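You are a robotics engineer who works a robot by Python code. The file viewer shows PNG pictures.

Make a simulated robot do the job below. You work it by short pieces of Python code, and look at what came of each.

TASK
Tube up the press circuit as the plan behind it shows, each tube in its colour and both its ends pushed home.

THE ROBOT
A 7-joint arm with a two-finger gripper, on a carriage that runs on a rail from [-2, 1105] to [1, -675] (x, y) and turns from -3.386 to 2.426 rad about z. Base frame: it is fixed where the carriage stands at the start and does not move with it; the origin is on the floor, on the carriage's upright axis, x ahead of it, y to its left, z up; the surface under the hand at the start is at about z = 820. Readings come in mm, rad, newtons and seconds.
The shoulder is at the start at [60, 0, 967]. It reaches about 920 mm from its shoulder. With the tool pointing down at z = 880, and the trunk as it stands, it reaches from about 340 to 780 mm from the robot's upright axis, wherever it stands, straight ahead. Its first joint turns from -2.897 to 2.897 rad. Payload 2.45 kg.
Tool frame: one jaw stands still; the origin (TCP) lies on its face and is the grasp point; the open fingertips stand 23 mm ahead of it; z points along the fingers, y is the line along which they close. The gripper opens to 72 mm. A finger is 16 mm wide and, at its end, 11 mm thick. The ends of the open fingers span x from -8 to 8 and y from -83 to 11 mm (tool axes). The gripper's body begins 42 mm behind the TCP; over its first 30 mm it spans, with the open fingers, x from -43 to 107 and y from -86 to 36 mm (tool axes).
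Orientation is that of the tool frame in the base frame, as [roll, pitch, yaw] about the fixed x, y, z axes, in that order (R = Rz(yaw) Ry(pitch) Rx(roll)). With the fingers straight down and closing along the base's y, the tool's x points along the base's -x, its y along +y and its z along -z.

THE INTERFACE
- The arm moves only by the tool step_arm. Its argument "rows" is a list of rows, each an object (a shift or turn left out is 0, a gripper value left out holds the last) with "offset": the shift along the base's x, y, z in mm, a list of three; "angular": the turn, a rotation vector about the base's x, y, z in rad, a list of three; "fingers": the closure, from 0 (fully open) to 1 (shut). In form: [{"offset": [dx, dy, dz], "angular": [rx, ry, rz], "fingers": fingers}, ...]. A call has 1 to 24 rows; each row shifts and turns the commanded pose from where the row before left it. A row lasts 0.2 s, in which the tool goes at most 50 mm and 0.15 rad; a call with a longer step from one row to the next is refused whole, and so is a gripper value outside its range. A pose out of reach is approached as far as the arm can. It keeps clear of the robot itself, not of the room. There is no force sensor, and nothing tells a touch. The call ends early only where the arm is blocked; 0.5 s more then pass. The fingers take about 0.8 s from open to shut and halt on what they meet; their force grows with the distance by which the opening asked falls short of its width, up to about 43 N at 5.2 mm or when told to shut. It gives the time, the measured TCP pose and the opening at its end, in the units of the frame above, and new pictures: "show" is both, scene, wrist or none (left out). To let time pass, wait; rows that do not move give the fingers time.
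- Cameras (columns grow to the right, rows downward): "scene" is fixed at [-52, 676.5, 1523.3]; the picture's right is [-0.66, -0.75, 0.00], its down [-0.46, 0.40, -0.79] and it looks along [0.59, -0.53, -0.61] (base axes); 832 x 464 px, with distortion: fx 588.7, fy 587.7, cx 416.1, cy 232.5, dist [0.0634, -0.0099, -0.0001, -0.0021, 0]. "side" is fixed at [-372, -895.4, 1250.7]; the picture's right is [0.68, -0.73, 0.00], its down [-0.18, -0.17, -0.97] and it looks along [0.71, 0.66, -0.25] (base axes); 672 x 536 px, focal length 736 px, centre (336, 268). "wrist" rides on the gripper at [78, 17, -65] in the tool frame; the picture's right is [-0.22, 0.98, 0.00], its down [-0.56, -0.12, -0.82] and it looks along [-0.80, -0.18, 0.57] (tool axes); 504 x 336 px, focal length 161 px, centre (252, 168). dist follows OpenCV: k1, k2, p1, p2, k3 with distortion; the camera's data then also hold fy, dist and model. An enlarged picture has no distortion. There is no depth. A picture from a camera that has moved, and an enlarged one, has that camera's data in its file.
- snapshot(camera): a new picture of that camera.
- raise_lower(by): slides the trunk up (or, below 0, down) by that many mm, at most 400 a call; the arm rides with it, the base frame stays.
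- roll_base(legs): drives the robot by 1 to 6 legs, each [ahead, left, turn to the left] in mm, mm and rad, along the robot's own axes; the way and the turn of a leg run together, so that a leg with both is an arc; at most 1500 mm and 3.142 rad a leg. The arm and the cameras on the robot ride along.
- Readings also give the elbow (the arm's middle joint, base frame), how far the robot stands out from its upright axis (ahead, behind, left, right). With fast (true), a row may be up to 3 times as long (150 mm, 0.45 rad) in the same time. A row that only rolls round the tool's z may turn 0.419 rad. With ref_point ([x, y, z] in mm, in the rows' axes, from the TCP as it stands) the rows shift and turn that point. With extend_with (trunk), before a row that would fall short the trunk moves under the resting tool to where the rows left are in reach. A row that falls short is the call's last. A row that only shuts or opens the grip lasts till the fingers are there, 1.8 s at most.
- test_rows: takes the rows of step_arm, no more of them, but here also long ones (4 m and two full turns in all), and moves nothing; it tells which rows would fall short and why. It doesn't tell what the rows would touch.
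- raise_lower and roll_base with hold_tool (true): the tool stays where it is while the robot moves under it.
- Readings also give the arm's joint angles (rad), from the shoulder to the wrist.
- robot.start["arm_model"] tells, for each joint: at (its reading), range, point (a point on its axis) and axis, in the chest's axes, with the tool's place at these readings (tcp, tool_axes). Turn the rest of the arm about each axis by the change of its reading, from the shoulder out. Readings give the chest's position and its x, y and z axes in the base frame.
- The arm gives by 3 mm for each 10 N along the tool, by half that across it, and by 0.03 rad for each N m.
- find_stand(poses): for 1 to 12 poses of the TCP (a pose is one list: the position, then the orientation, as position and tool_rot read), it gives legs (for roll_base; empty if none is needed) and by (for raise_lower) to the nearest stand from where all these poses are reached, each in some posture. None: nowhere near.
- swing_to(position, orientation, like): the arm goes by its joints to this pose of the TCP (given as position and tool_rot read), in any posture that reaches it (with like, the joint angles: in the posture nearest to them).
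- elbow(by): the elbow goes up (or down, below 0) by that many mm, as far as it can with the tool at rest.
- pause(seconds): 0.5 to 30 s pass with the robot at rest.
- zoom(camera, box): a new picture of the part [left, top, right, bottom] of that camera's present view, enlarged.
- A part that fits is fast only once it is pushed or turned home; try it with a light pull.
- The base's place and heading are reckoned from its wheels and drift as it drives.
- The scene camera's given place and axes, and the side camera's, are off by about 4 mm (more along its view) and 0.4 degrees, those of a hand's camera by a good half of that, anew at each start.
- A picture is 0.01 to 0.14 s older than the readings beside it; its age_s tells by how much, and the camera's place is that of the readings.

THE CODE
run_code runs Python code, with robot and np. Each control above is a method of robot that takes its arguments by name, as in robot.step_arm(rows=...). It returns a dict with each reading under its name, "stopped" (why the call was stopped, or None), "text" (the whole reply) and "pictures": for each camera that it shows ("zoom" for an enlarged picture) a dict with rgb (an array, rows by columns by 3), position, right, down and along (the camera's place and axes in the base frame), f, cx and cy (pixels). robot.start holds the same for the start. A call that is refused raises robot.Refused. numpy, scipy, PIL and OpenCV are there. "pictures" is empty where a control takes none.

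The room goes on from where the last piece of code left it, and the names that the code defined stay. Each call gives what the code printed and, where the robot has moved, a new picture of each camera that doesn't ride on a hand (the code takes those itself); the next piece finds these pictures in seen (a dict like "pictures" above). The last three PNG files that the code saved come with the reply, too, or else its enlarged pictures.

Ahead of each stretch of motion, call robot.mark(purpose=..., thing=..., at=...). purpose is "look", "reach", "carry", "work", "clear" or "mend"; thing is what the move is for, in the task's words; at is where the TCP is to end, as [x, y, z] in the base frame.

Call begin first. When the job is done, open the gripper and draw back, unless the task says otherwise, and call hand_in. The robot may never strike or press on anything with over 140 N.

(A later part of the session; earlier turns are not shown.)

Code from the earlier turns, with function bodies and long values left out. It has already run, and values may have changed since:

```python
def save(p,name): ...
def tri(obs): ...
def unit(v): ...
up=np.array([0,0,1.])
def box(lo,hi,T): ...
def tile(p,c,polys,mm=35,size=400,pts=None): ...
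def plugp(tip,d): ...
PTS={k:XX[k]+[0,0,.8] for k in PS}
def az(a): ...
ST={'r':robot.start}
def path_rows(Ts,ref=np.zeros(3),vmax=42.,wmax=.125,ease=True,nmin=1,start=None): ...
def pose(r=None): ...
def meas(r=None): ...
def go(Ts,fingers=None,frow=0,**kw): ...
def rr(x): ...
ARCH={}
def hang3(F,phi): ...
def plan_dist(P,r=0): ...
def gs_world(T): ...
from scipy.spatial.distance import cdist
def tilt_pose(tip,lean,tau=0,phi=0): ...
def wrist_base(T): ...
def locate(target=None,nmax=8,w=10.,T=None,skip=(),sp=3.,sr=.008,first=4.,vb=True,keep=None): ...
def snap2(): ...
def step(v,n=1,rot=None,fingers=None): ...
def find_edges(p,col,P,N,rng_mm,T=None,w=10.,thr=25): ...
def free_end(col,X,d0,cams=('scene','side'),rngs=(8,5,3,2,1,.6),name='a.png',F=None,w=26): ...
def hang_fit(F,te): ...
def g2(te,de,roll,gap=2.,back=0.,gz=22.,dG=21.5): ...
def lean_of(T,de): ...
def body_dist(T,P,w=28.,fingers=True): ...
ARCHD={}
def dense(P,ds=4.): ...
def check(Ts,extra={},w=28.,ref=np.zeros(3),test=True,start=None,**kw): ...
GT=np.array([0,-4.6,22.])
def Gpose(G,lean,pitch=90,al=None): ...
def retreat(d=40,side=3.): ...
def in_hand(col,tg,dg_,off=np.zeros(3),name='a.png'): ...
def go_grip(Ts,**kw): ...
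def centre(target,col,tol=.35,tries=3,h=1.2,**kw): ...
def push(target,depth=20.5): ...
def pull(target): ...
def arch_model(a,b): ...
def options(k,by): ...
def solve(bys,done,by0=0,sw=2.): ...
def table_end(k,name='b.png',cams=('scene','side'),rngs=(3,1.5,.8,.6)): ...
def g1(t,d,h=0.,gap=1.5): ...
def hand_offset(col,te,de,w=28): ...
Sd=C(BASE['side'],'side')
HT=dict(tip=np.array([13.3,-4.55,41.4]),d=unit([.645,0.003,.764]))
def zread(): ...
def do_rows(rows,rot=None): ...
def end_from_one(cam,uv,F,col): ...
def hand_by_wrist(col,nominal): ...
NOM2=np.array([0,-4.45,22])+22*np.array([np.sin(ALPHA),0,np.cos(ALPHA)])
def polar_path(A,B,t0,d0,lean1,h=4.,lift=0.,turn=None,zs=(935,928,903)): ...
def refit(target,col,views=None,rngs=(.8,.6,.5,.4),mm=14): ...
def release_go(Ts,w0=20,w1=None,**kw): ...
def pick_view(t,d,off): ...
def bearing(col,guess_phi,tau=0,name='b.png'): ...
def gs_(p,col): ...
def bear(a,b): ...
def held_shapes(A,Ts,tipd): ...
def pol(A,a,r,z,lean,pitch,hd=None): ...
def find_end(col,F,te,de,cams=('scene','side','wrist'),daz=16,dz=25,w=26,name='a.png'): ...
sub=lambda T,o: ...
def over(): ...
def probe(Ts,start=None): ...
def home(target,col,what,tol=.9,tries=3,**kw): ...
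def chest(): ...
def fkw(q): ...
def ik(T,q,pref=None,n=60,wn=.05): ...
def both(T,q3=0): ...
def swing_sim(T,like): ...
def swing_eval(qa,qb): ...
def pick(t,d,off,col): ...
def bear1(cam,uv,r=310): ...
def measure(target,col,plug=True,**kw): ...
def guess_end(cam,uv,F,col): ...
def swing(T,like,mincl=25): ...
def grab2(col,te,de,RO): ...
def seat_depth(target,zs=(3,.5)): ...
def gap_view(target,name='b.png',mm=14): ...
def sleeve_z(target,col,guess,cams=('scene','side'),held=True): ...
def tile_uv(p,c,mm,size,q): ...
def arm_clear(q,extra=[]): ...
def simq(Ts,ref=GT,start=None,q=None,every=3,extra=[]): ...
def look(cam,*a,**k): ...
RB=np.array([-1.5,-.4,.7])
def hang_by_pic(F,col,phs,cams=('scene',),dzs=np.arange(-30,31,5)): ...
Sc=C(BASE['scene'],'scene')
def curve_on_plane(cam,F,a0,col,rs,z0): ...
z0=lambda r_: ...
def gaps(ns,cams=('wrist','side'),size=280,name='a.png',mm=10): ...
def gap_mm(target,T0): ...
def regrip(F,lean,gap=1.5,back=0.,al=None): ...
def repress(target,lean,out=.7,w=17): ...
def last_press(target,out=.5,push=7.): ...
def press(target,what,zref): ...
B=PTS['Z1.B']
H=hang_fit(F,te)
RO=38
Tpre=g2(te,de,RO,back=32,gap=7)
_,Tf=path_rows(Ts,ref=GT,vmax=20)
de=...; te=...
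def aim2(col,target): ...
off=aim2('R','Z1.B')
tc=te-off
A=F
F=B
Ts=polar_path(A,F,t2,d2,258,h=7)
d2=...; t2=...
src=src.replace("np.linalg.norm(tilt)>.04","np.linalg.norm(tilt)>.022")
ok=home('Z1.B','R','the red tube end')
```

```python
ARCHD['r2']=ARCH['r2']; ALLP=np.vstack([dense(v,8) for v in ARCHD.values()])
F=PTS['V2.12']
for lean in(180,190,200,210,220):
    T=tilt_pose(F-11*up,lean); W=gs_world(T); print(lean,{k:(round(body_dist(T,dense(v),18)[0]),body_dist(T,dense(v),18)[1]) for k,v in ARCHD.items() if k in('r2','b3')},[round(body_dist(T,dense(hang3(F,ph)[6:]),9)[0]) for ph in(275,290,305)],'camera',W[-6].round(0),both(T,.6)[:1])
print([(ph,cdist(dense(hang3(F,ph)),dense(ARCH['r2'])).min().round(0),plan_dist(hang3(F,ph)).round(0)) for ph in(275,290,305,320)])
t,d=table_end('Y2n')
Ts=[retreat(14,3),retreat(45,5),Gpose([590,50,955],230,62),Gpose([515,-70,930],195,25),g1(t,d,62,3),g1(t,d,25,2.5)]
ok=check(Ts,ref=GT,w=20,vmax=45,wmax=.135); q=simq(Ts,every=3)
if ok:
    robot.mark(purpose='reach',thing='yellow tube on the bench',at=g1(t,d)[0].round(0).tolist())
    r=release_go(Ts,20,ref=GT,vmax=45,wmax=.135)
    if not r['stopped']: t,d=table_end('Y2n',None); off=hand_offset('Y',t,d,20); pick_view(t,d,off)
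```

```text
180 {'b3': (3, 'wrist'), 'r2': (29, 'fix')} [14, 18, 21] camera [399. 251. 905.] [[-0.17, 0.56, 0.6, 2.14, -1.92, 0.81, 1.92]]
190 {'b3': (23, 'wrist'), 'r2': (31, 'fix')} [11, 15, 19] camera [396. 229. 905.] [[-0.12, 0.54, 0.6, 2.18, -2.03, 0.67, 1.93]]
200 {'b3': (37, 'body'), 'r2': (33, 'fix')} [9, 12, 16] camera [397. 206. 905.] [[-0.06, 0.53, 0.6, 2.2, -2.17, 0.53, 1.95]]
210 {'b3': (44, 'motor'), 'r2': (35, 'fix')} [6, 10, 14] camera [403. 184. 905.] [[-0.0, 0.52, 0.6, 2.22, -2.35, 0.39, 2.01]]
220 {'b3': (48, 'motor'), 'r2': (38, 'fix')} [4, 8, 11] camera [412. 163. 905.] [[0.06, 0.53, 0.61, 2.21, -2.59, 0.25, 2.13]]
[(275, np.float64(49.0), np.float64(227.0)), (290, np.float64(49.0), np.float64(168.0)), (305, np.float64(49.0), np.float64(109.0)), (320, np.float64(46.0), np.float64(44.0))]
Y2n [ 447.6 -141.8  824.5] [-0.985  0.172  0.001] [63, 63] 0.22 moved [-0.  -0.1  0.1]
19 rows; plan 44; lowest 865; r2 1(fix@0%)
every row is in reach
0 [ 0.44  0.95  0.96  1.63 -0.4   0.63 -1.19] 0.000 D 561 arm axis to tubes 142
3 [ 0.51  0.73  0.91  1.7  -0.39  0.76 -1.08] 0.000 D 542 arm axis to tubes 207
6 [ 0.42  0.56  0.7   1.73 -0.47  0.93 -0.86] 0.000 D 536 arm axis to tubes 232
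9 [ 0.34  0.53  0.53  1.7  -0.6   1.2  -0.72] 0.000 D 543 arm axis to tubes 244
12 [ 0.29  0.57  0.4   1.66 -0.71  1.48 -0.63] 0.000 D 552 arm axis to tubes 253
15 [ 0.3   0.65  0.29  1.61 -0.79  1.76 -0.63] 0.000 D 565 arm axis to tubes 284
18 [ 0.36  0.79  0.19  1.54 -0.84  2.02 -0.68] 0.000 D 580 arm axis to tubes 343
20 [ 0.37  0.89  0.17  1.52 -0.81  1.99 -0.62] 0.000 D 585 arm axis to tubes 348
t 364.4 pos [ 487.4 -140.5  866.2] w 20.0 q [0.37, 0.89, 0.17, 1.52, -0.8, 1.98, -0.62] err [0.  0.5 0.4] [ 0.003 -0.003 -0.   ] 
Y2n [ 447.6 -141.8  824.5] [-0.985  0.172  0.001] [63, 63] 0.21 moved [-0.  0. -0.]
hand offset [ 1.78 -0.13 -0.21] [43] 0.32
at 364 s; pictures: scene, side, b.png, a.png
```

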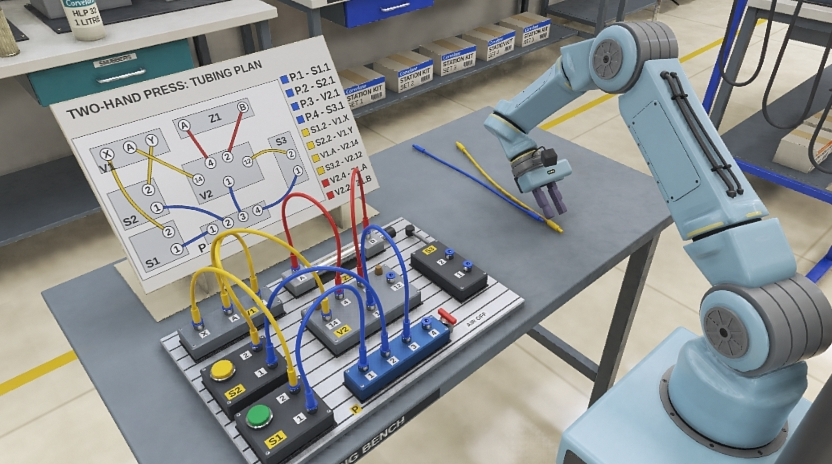

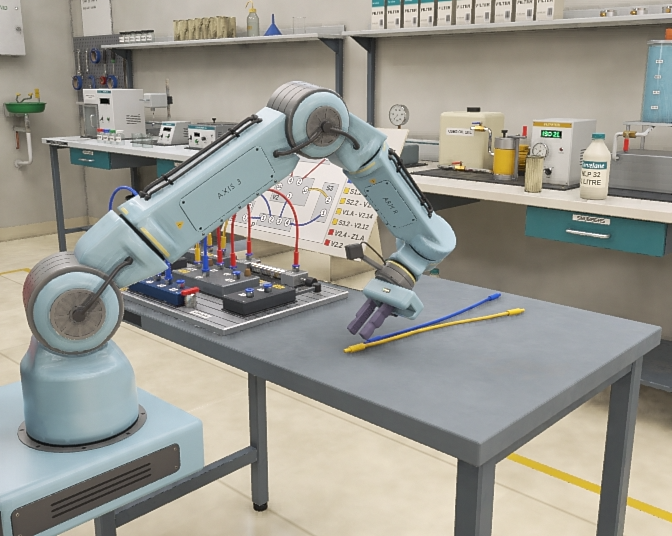

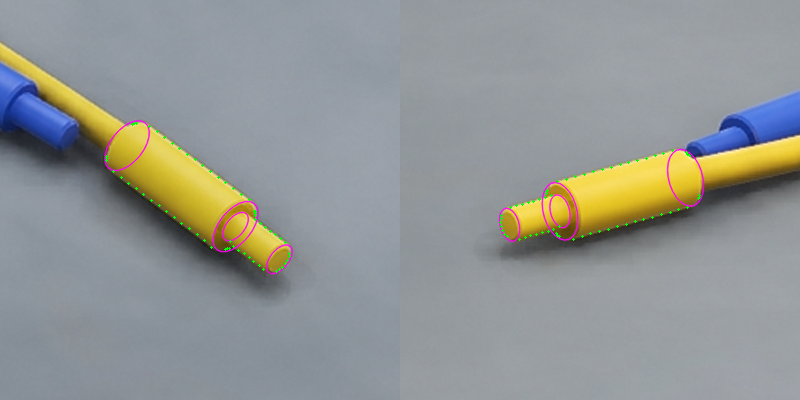

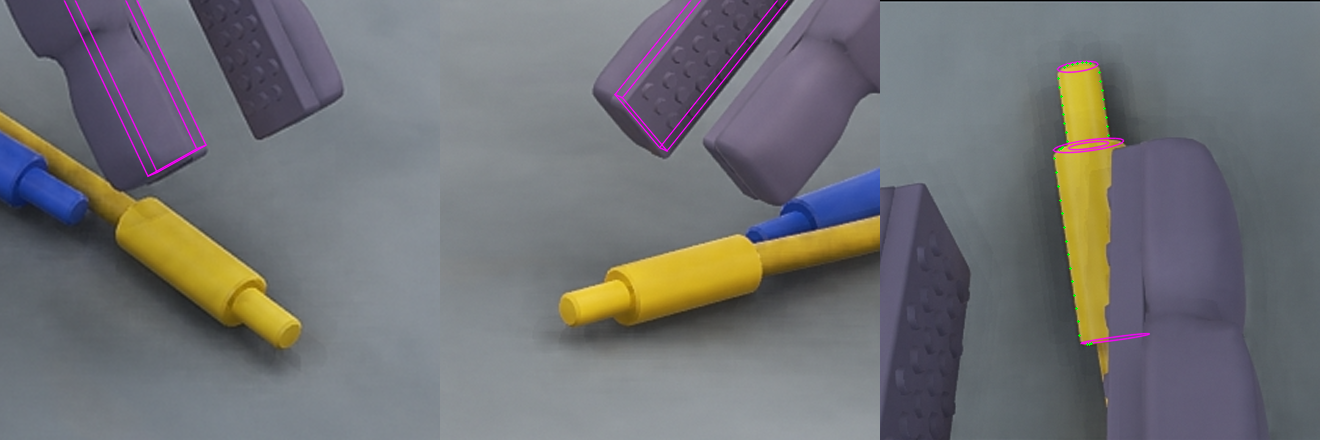

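```python
off=np.array([1.5,-.1,-1.]); t2,d2,ok=pick(t,d,off,'Y')
Ts=[tilt_pose([458,-144,880],170,77,-10),tilt_pose([480,-140,1005],176,62,-18),tilt_pose([505,-80,1060],190,53,-62),tilt_pose([520,30,1035],205,30,-70),tilt_pose([522,155,965],218,8,-64)]
q=simq(Ts+[tilt_pose(F+[0,0,5],218)],ref=HT['tip'],every=3)
if ok and check(Ts,w=9,ref=HT['tip'],vmax=45,wmax=.13) and probe(Ts+[tilt_pose(F+[0,0,5],218),tilt_pose(F-[0,0,20],218)]):
    robot.mark(purpose='carry',thing='yellow tube, first end, to V2.12',at=tilt_pose(F,218)[0].round(0).tolist())
    go(Ts,ref=HT['tip'],vmax=45,wmax=.13)
```

```text
t 366.1 pos [ 484.4 -142.2  841.5] w 8.9 q [0.37, 0.93, 0.17, 1.53, -0.78, 1.92, -0.58] err [-1.3 -0.2 -0.1] [ 0.003 -0.003  0.002] 
in hand [12.31 -4.36 40.24] [0.643 0.001 0.766] [39] 0.39
0 [ 0.37  0.93  0.17  1.52 -0.78  1.92 -0.58] 0.000 D 584 arm axis to tubes 348
3 [ 0.43  0.68  0.22  1.59 -0.67  1.79 -0.57] 0.000 D 570 arm axis to tubes 375
6 [ 0.55  0.5   0.29  1.52 -0.52  1.84 -0.72] 0.000 D 586 arm axis to tubes 445
9 [ 0.7   0.4   0.34  1.59 -0.16  1.68 -0.83] 0.000 D 569 arm axis to tubes 453
12 [ 0.83  0.33  0.4   1.76  0.27  1.5  -1.02] 0.000 D 527 arm axis to tubes 456
15 [ 0.8   0.23  0.49  1.98  0.62  1.16 -1.29] 0.000 D 470 arm axis to tubes 448
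18 [ 0.64  0.19  0.61  2.13  0.89  0.73 -1.47] 0.000 D 425 arm axis to tubes 350
21 [ 0.4   0.33  0.76  2.2   1.15  0.15 -1.54] 0.000 D 405 arm axis to tubes 232
24 [ 0.37  0.67  1.05  2.21  1.21 -0.49 -1.38] 0.000 D 402 arm axis to tubes 146
20 rows; plan 226; lowest 841; 
every row is in reach
every row is in reach
t 370.5 pos [ 508.5  146.1 1003.2] w 8.9 q [0.43, 0.28, 0.73, 2.2, 1.07, 0.26, -1.52] err [-0.2  2.6 -0.3] [ 0.004 -0.002 -0.003]
at 371 s; pictures: scene, side, c.png
```

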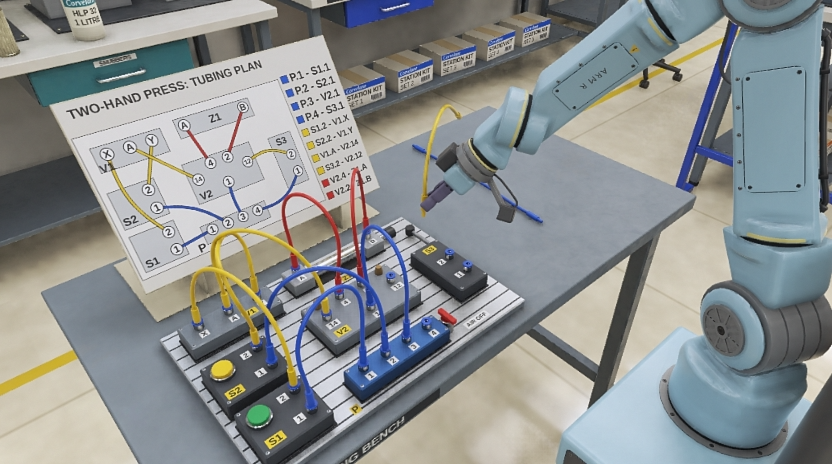

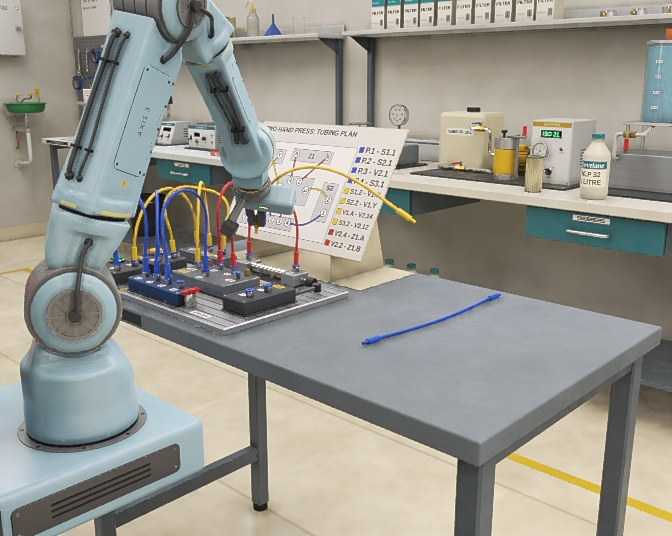

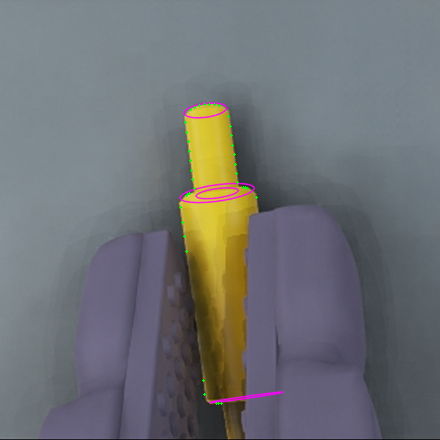

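```python
ph,X=bear((460,120),(416,223))
Tn=[tilt_pose(F+[-2,-16,46],218,2,-60),tilt_pose(F+[0,-2,20],218),tilt_pose(F+[0,-1,6.5],218)]
q=simq(Tn,ref=HT['tip'],every=2); print('plan to hanging tube',plan_dist(hang3(F,ph)).round(0))
if -80<ph<-44 and check(Tn,w=9,ref=HT['tip'],vmax=32) and probe(Tn+[tilt_pose(F-[0,0,21],218)]):
    go(Tn,ref=HT['tip'],vmax=32); t2,d2=measure('V2.12','Y')
    gaps(['V2.1','V2.2','V2.4','V2.14','Z1.A','Z1.B'],name='b.png');
```

```text
end [692. -93. 992.] gap 2.2 bearing -56 r 300
0 [ 0.43  0.28  0.71  2.19  1.04  0.28 -1.5 ] 0.000 D 408 arm axis to tubes 256
2 [ 0.32  0.4   0.82  2.2   1.19 -0.06 -1.47] 0.000 D 406 arm axis to tubes 188
4 [ 0.34  0.63  0.99  2.21  1.16 -0.43 -1.34] 0.000 D 401 arm axis to tubes 147
plan to hanging tube 112.0
5 rows; plan 211; lowest 898; 
every row is in reach
every row is in reach
t 372.1 pos [508.5 217.  919.5] w 8.9 q [0.31, 0.61, 0.95, 2.22, 1.08, -0.41, -1.25] err [-1.3 -0.4 -1.1] [ 0.002 -0.006 -0.006] 
locate: shift [-0.45  0.52 -1.06] turn [ 0.0025 -0.0073 -0.0038] sd [0.08 0.06 0.09] | V2.12:1.7 V2.1:1.7 V2.2:0.4 V2.4:1.0 Z1.B:0.7 S2.1:0.2 | out ['V2.14', 'S2.2']
tip - V2.12: [-0.8  -0.73  5.89] dir [-0.007  0.005 -1.   ] {'n': [26, 35, 33], 'rms': 0.49, 'sd': [0.05, 0.04, 0.03, 0.0, 0.0]} 
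  in hand [12.63 -4.17 39.55] [0.65  0.012 0.76 ] change [-0.67 -0.28  0.32]
at 374 s; pictures: scene, side, a.png, b.png
```

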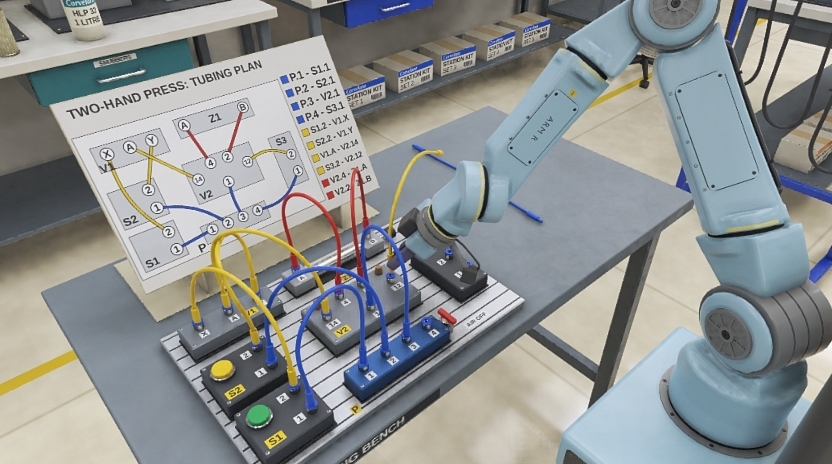

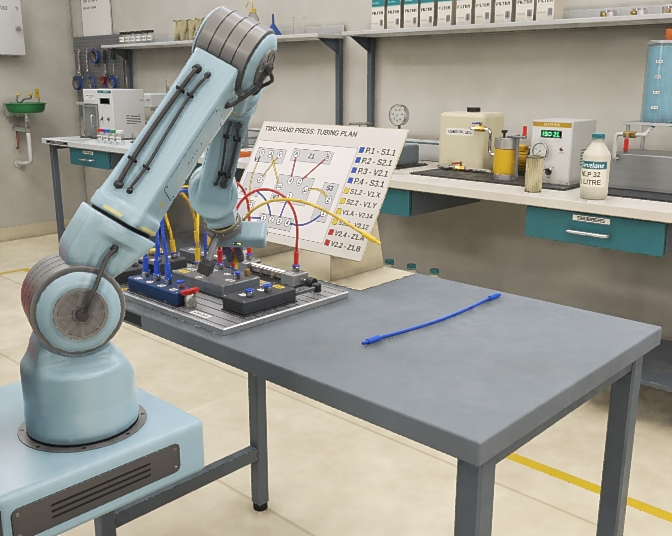

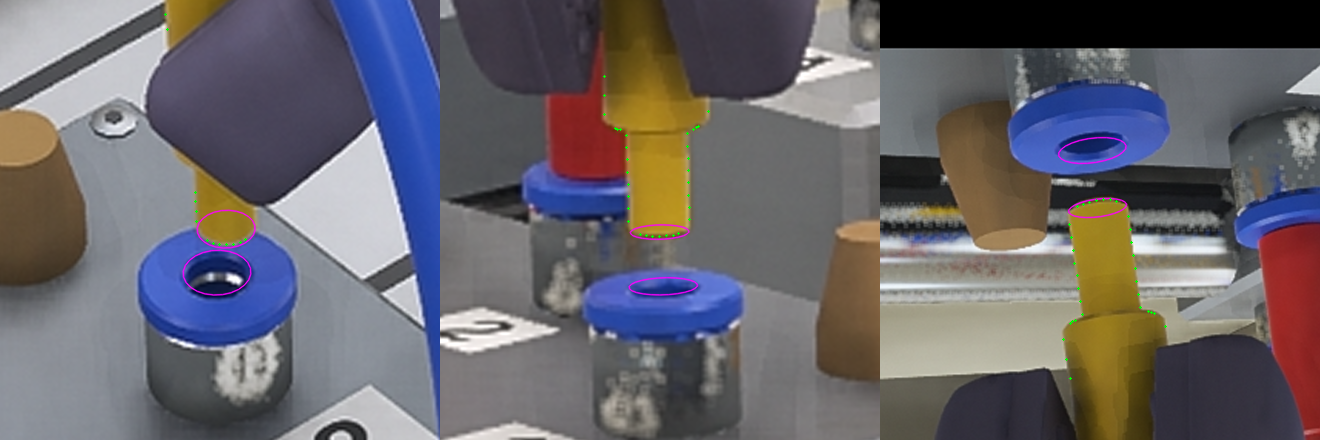

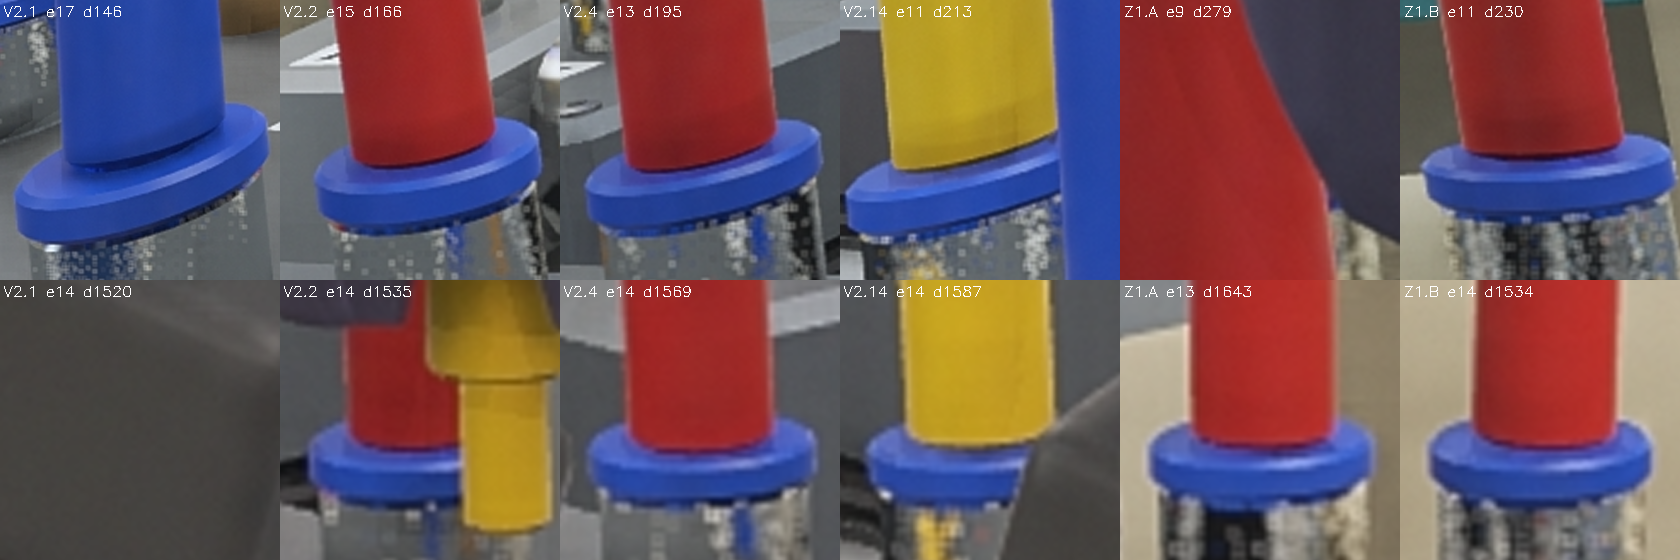

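```python
ok=home('V2.12','Y','the yellow tube end'); print(ok); ST.pop('est',None)
```

```text
t 374.8 pos [509.6 218.7 917.4] w 8.9 q [0.3, 0.62, 0.95, 2.22, 1.07, -0.42, -1.24] err [-0.7  0.8  1.3] [ 0.005 -0.005 -0.002] 
locate: shift [-0.01  1.06 -0.85] turn [ 0.002  -0.0057 -0.0032] sd [0.07 0.06 0.06] | V2.12:0.5 V2.1:0.6 V2.4:0.8 V2.14:2.2 Z1.B:0.5 S2.1:0.7 | out ['V2.2', 'S2.2']
tip - V2.12: [-0.03  0.21  1.43] dir [-0.008  0.004 -1.   ] {'n': [26, 36, 33], 'rms': 0.43, 'sd': [0.05, 0.04, 0.03, 0.0, 0.0]} 
  in hand [12.73 -4.15 39.53] [0.65  0.011 0.76 ] change [-0.07 -0.04 -0.05]
base 0.92
t 375.5 pos [510.2 219.2 911.2] w 8.9 q [0.31, 0.64, 0.96, 2.23, 1.05, -0.45, -1.22] err [-0.1  1.4  1.1] [ 0.004 -0.011 -0.003] 
seated: by readings 4.3, by picture 2.9 (n 29, side 0.03)
t 376.5 pos [508.8 219.2 902.7] w 8.9 q [0.31, 0.67, 0.96, 2.23, 1.02, -0.49, -1.18] err [-2.4  0.7  6.8] [ 0.005 -0.017 -0.003] 
depth by readings 12.5, push lag 6.2
t 377.5 pos [509.3 219.3 903. ] w 8.9 q [0.3, 0.66, 0.95, 2.23, 1.04, -0.46, -1.21] err [-1.   1.5 -1.4] [ 0.001 -0.    -0.004] 
under the pull: rose 0.1, lag 2.2 HOLDS
True
at 378 s; pictures: scene, side, a.png, b.png
```

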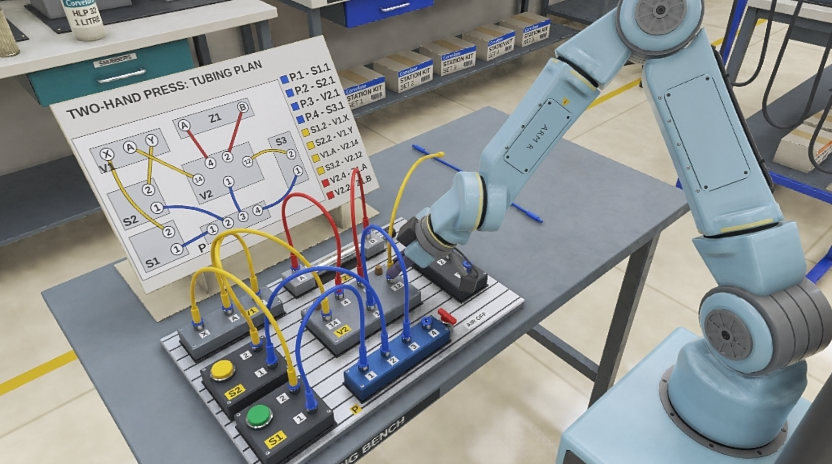

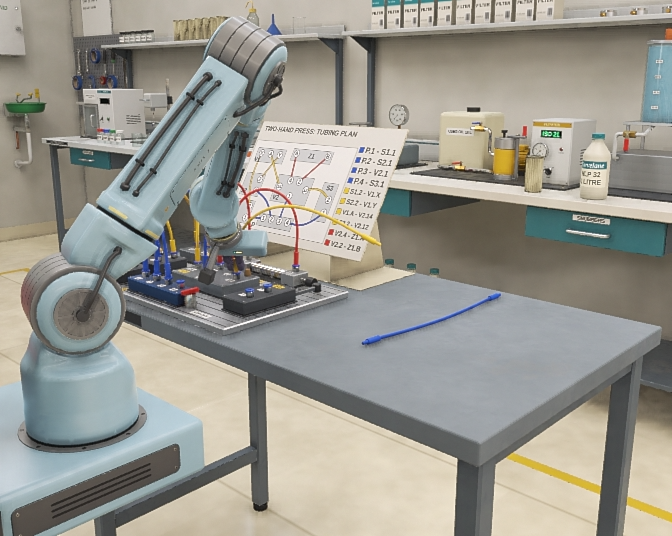

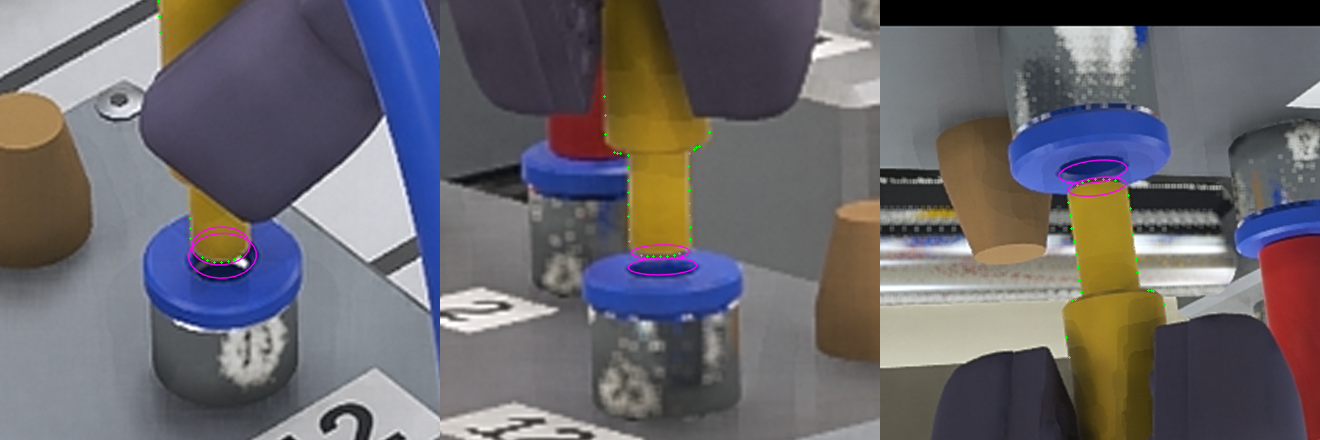

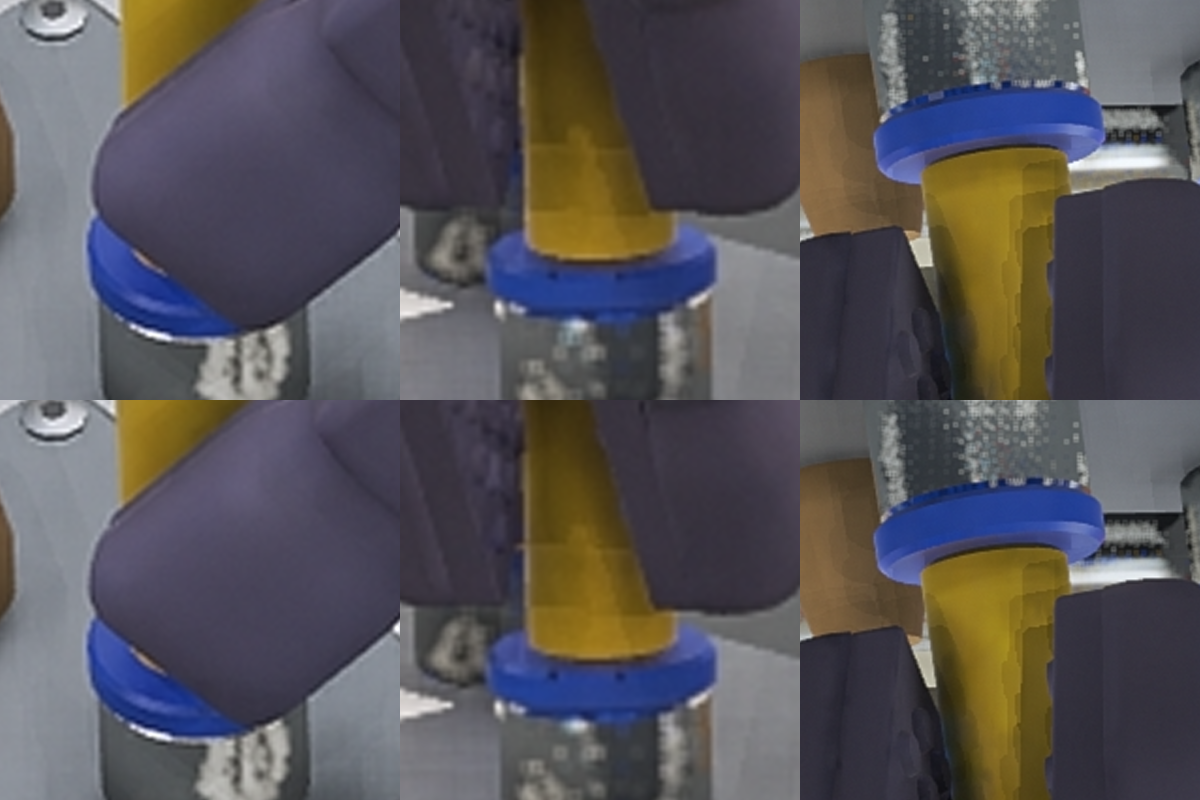

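```python
F=PTS['V2.12']; B=PTS['S3.2']
Xt,e=tri([(Sc,(445,154)),(Sd,(382,245.5))]); print(Xt,e); a0=np.degrees(np.arctan2(*(Xt-F)[[1,0]]))
te,de=find_end('Y',F,Xt,az(a0)*np.cos(.47)-up*np.sin(.47),cams=('scene','side'),daz=5,dz=10,w=9,name=None); H=hang_fit(F,te)
RO=25; Tpre=g2(te,de,RO,back=32,gap=7)
Ts=[retreat(14,3),retreat(45,5),Gpose([485,90,960],235,76),(Tpre[0]+[-55,-22,12],Tpre[1]),Tpre]
_,Tf=path_rows(Ts,ref=GT,vmax=20); print([round(body_dist(T,dense(H[5:-6]),26)[0]) for T in Tf])
q=simq(Ts,every=3); Tn=[g2(te,de,RO),Gpose([580,15,950],260,60),Gpose(B+[0,0,25],245,90),Gpose(B+[0,0,0],245,90)]; simq(Tn,start=Tpre,q=q,every=4)
if check(Ts,{'hang':H[5:-6]},ref=GT,w=26) and probe(Ts+Tn):
    robot.mark(purpose='reach',thing='free end of the yellow tube',at=g2(te,de,RO)[0].round(0).tolist())
    r=release_go(Ts,18,26,ref=GT); te,de=find_end('Y',F,te,de,cams=('scene','side'),daz=12,dz=15,name='b.png'); off=aim2('Y','S3.2')
```

```text
[669.01552826 -32.4360184  945.58025758] [0.531628621864999, 0.5316286218650047]
coarse [668. -30. 946.] score 15.0
free end [669.7 -28.7 946.2] [ 0.434 -0.8   -0.413] pitch 24 heading -62 az -60.4 r 292 {'n': [49, 63], 'rms': 0.37, 'sd': [0.07, 0.06, 0.04, 0.0, 0.0]}
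[10, 20, 22, 26, 37, 50, 60, 66, 72, 78, 84, 88, 86, 83, 80, 76, 71, 65, 58, 47, 38, 32, 30]
0 [ 0.3   0.65  0.94  2.22  1.04 -0.44 -1.22] 0.000 D 399 arm axis to tubes 145
3 [ 0.04  0.25  0.34  2.26  0.93  0.26 -1.54] 0.000 D 387 arm axis to tubes 226
6 [ 0.02  0.19  0.1   2.16  0.29  0.64 -1.54] 0.000 D 417 arm axis to tubes 299
9 [-0.02  0.19  0.01  2.09 -0.09  0.65 -1.55] 0.000 D 438 arm axis to tubes 309
12 [-0.1   0.24 -0.09  2.02 -0.44  0.6  -1.51] 0.000 D 459 arm axis to tubes 296
15 [-0.21  0.41 -0.16  1.83 -0.68  0.58 -1.45] 0.000 D 509 arm axis to tubes 237
16 [-0.22  0.44 -0.16  1.79 -0.68  0.59 -1.45] 0.000 D 522 arm axis to tubes 224
0 [-0.22  0.44 -0.16  1.79 -0.68  0.59 -1.45] 0.000 D 522 arm axis to tubes 224
4 [-0.03  0.51  0.04  1.67 -0.41  0.85 -1.64] 0.000 D 550 arm axis to tubes 228
8 [ 0.18  0.45  0.21  1.8  -0.03  0.97 -1.76] 0.000 D 517 arm axis to tubes 268
12 [ 0.53  0.53  0.69  2.23  0.94  0.37 -2.17] 0.000 D 397 arm axis to tubes 273
13 [ 0.59  0.6   0.77  2.25  1.05  0.28 -2.26] 0.000 D 392 arm axis to tubes 275
16 rows; plan 143; lowest 882; hang 10(motor@0%)
every row is in reach
every row is in reach
t 381.9 pos [628.9 -15.2 998.6] w 26.1 q [-0.17, 0.44, -0.09, 1.79, -0.74, 0.61, -1.41] err [ 0.7 -1.7  0. ] [ 0.003 -0.002 -0.001] 
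coarse [669. -32. 944.] score 15.4
free end [671.1 -31.3 942.7] [ 0.436 -0.797 -0.418] pitch 25 heading -61 az -60.4 r 295 {'n': [53, 63], 'rms': 0.49, 'sd': [0.07, 0.06, 0.04, 0.0, 0.0]}
locate: shift [ 1.76 -0.91 -1.9 ] turn [ 0.001  -0.0016 -0.0012] sd [0.38 0.39 0.81] | S3.2:0.1 S3.1:0.1 P.4:0.2 P.3:0.2 P.2:0.3 | out []
hand offset [ 1.39 -1.5  -0.69] [52] 0.26
by collars [ 1.79 -0.91 -1.89] used [ 2.01 -0.97 -1.79]
at 382 s; pictures: scene, side, b.png, a.png
```

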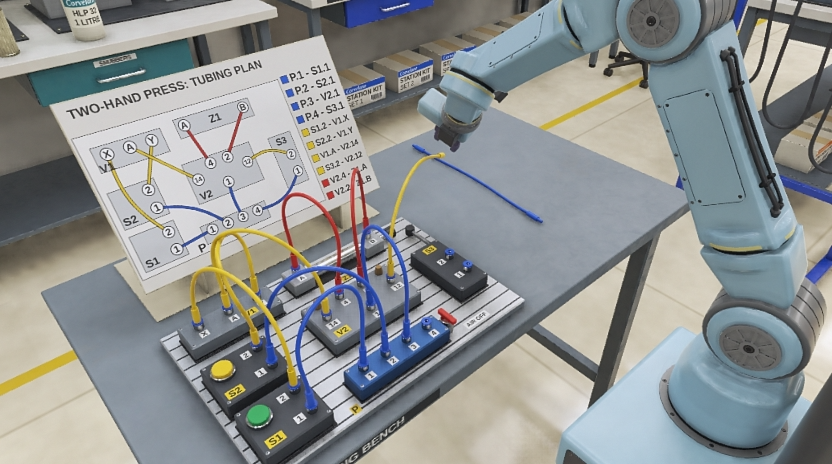

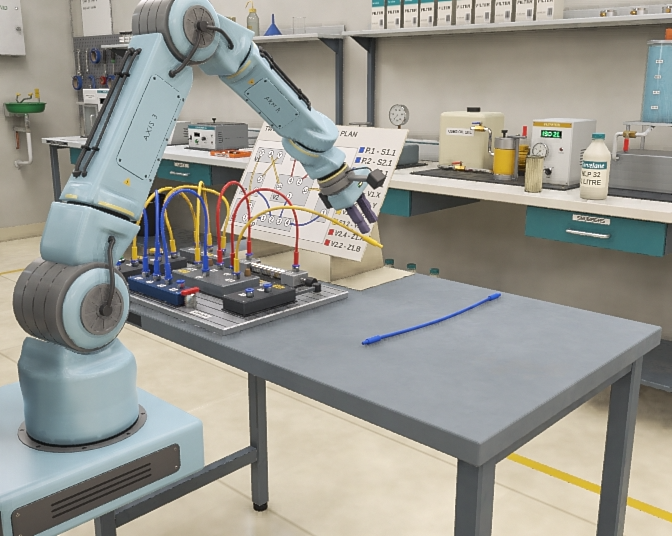

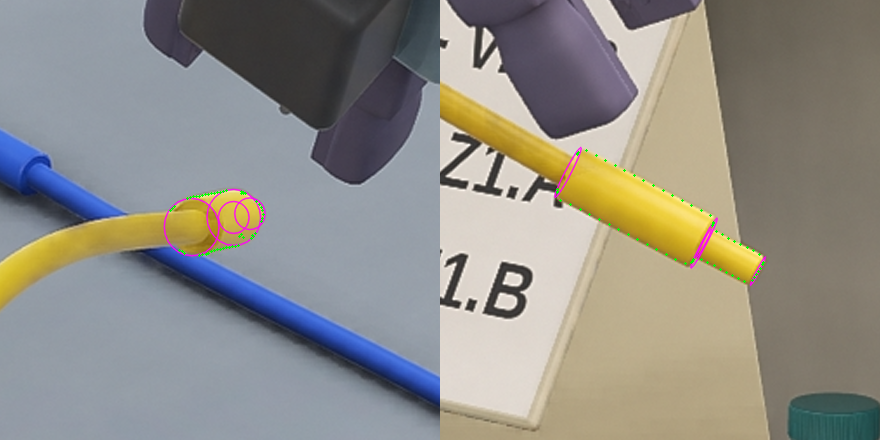

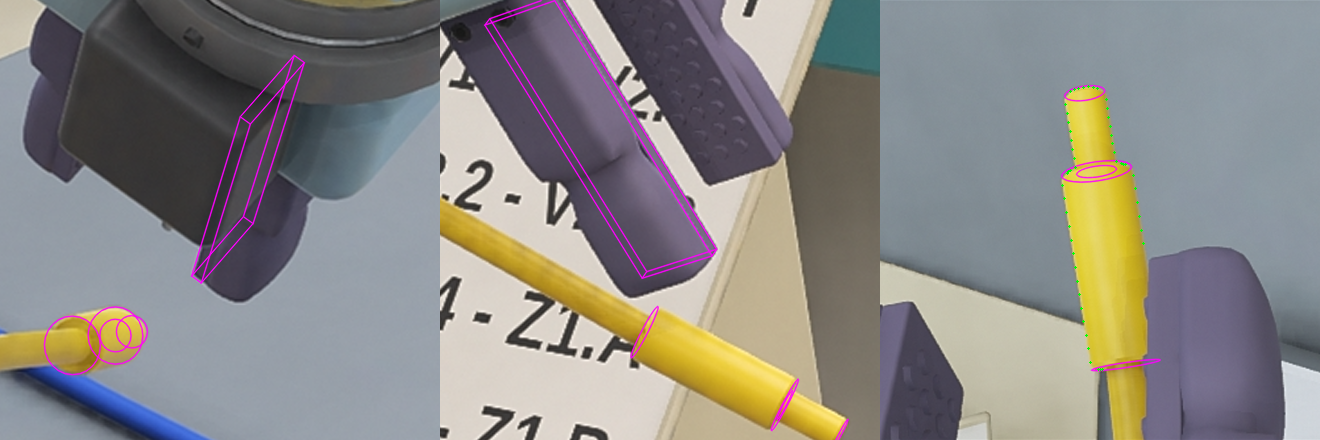

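```python
off=np.array([1.7,-1.2,-1.2]); tc=te-off
go_grip([g2(tc,de,RO,gap=5,back=19,dG=21.5,gz=21),g2(tc,de,RO,gap=1.8,dG=21.5,gz=21)],vmax=24,ref=GT); t2,d2,ok=hand_by_wrist('Y',NOM2); A=F; F=B
Ts=polar_path(A,F,t2,d2,246,h=7)
for (P,c),T in zip(held_shapes(A,Ts,(HT['tip'],HT['d'])),Ts): print(round(c,2),{k:cdist(dense(P),dense(v)).min().round(0) for k,v in ARCHD.items() if k in('r2','b3')},'top %.0f plan %.0f'%(P[:,2].max(),plan_dist(P)))
simq(Ts,ref=HT['tip'])
if ok and check(Ts,w=9,ref=HT['tip']) and probe(Ts+[tilt_pose(F-[0,0,21],246)]):
    robot.mark(purpose='carry',thing='yellow tube, second end, to S3.2',at=Ts[-1][0].round(0).tolist())
    go(Ts,ref=HT['tip']); t2,d2=measure('S3.2','Y')
```

```text
t 383.5 pos [643.3  -8.9 967. ] w 8.4 q [-0.18, 0.51, -0.1, 1.76, -0.74, 0.55, -1.36] err [-1.1  0.4 -1.1] [0.002 0.    0.004] 
in hand [15.28 -4.27 39.91] [0.643 0.001 0.766] [38] 0.24
0.0 {'b3': np.float64(70.0), 'r2': np.float64(49.0)} top 1033 plan 174
0.0 {'b3': np.float64(69.0), 'r2': np.float64(49.0)} top 1053 plan 227
0.0 {'b3': np.float64(64.0), 'r2': np.float64(46.0)} top 1053 plan 227
0.0 {'b3': np.float64(64.0), 'r2': np.float64(46.0)} top 1045 plan 227
0 [-0.18  0.51 -0.1   1.76 -0.74  0.56 -1.36] 0.000 D 528 arm axis to tubes 201
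3 [ 0.05  0.46  0.13  1.77 -0.45  0.71 -1.6 ] 0.000 D 525 arm axis to tubes 241
6 [ 0.28  0.41  0.33  1.85 -0.11  0.8  -1.76] 0.000 D 505 arm axis to tubes 279
9 [ 0.48  0.4   0.53  2.02  0.3   0.72 -1.89] 0.000 D 458 arm axis to tubes 295
12 [ 0.61  0.53  0.79  2.22  0.83  0.37 -2.06] 0.000 D 400 arm axis to tubes 277
12 rows; plan 116; lowest 901; 
every row is in reach
every row is in reach
t 386.4 pos [497.   96.3 921.7] w 8.4 q [0.61, 0.53, 0.78, 2.22, 0.85, 0.36, -2.08] err [ 0.7 -1.6 -1.1] [ 0.001 -0.002 -0.002] 
locate: shift [ 0.96 -1.52 -1.47] turn [-0.001  -0.0018 -0.0014] sd [0.06 0.08 0.06] | S3.2:0.5 S3.1:0.2 V2.12:3.1 P.4:0.4 Z1.B:0.4 P.3:0.3 V2.1:0.5 | out ['V2.2']
tip - S3.2: [ 1.18 -0.71  5.13] dir [ 0.003  0.027 -1.   ] {'n': [46, 25, 36], 'rms': 0.39, 'sd': [0.04, 0.04, 0.02, 0.0, 0.0]} 
  in hand [14.89 -4.04 40.75] [0.622 0.012 0.783] change [ 0.13  0.85 -0.4 ]
at 386 s; pictures: scene, side, c.png, a.png
```

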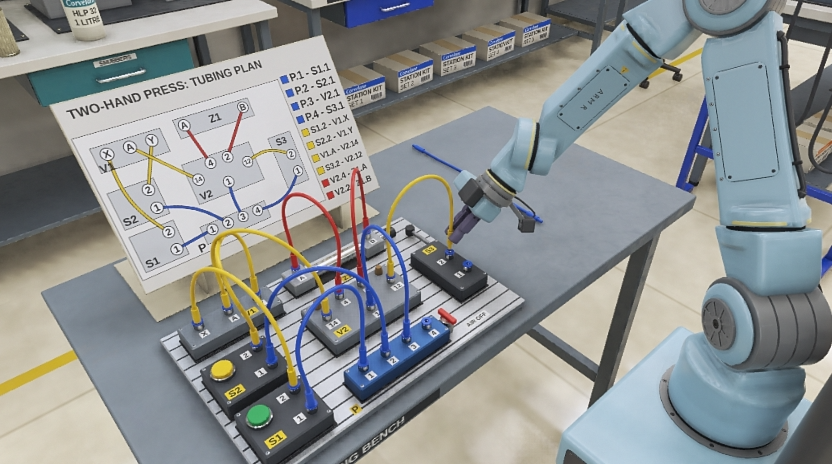

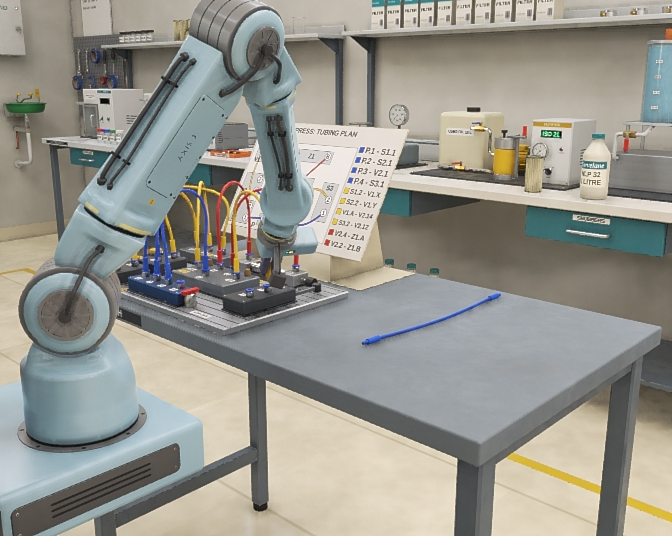

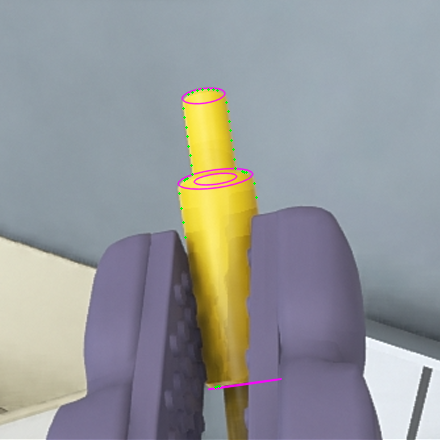

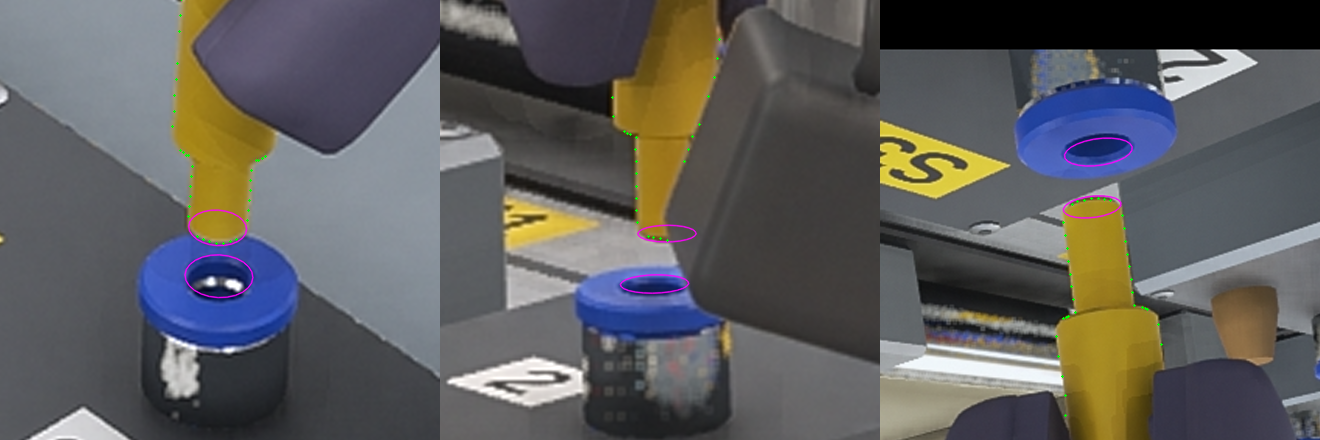

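```python
ok=home('S3.2','Y','the yellow tube end',cams=('scene','wrist')); print(ok); ST.pop('est',None)
```

```text
t 387.1 pos [494.2  99.4 918.8] w 8.4 q [0.58, 0.52, 0.76, 2.23, 0.84, 0.35, -2.06] err [-1.4  0.1 -0.4] [ 0.005  0.001 -0.002] 
locate: shift [ 0.3  -1.04 -2.01] turn [ 0.0015  0.0009 -0.0024] sd [0.06 0.09 0.06] | S3.2:0.6 S3.1:0.2 V2.12:3.6 P.4:0.5 Z1.B:0.4 P.3:0.6 V2.1:0.7 | out ['V2.2']
tip - S3.2: [-0.32  0.32  0.7 ] dir [-0.003  0.006 -1.   ] {'n': [46, 34], 'rms': 0.39, 'sd': [0.04, 0.05, 0.04, 0.0, 0.0]} 
  in hand [14.92 -4.09 40.81] [0.624 0.011 0.781] change [ 0.06 -0.01 -0.06]
base -1.03
t 387.8 pos [496.   98.6 915. ] w 8.8 q [0.59, 0.54, 0.77, 2.23, 0.85, 0.33, -2.07] err [ 0.2 -0.5  1. ] [0.004 0.    0.002] 
seated: by readings 2.2, by picture 2.7 (n 35, side 0.27)
t 388.8 pos [494.6  98.9 906.1] w 8.8 q [0.61, 0.57, 0.8, 2.24, 0.87, 0.29, -2.09] err [-1.7 -1.3  6.3] [ 0.008 -0.004 -0.001] 
depth by readings 11.5, push lag 7.2
t 389.7 pos [494.9  99.3 906.4] w 8.8 q [0.58, 0.56, 0.77, 2.23, 0.85, 0.31, -2.07] err [-0.9  0.2 -2.9] [-0.002  0.006 -0.002] 
under the pull: rose 0.4, lag 1.9 HOLDS
True
at 390 s; pictures: scene, side, a.png, b.png
```

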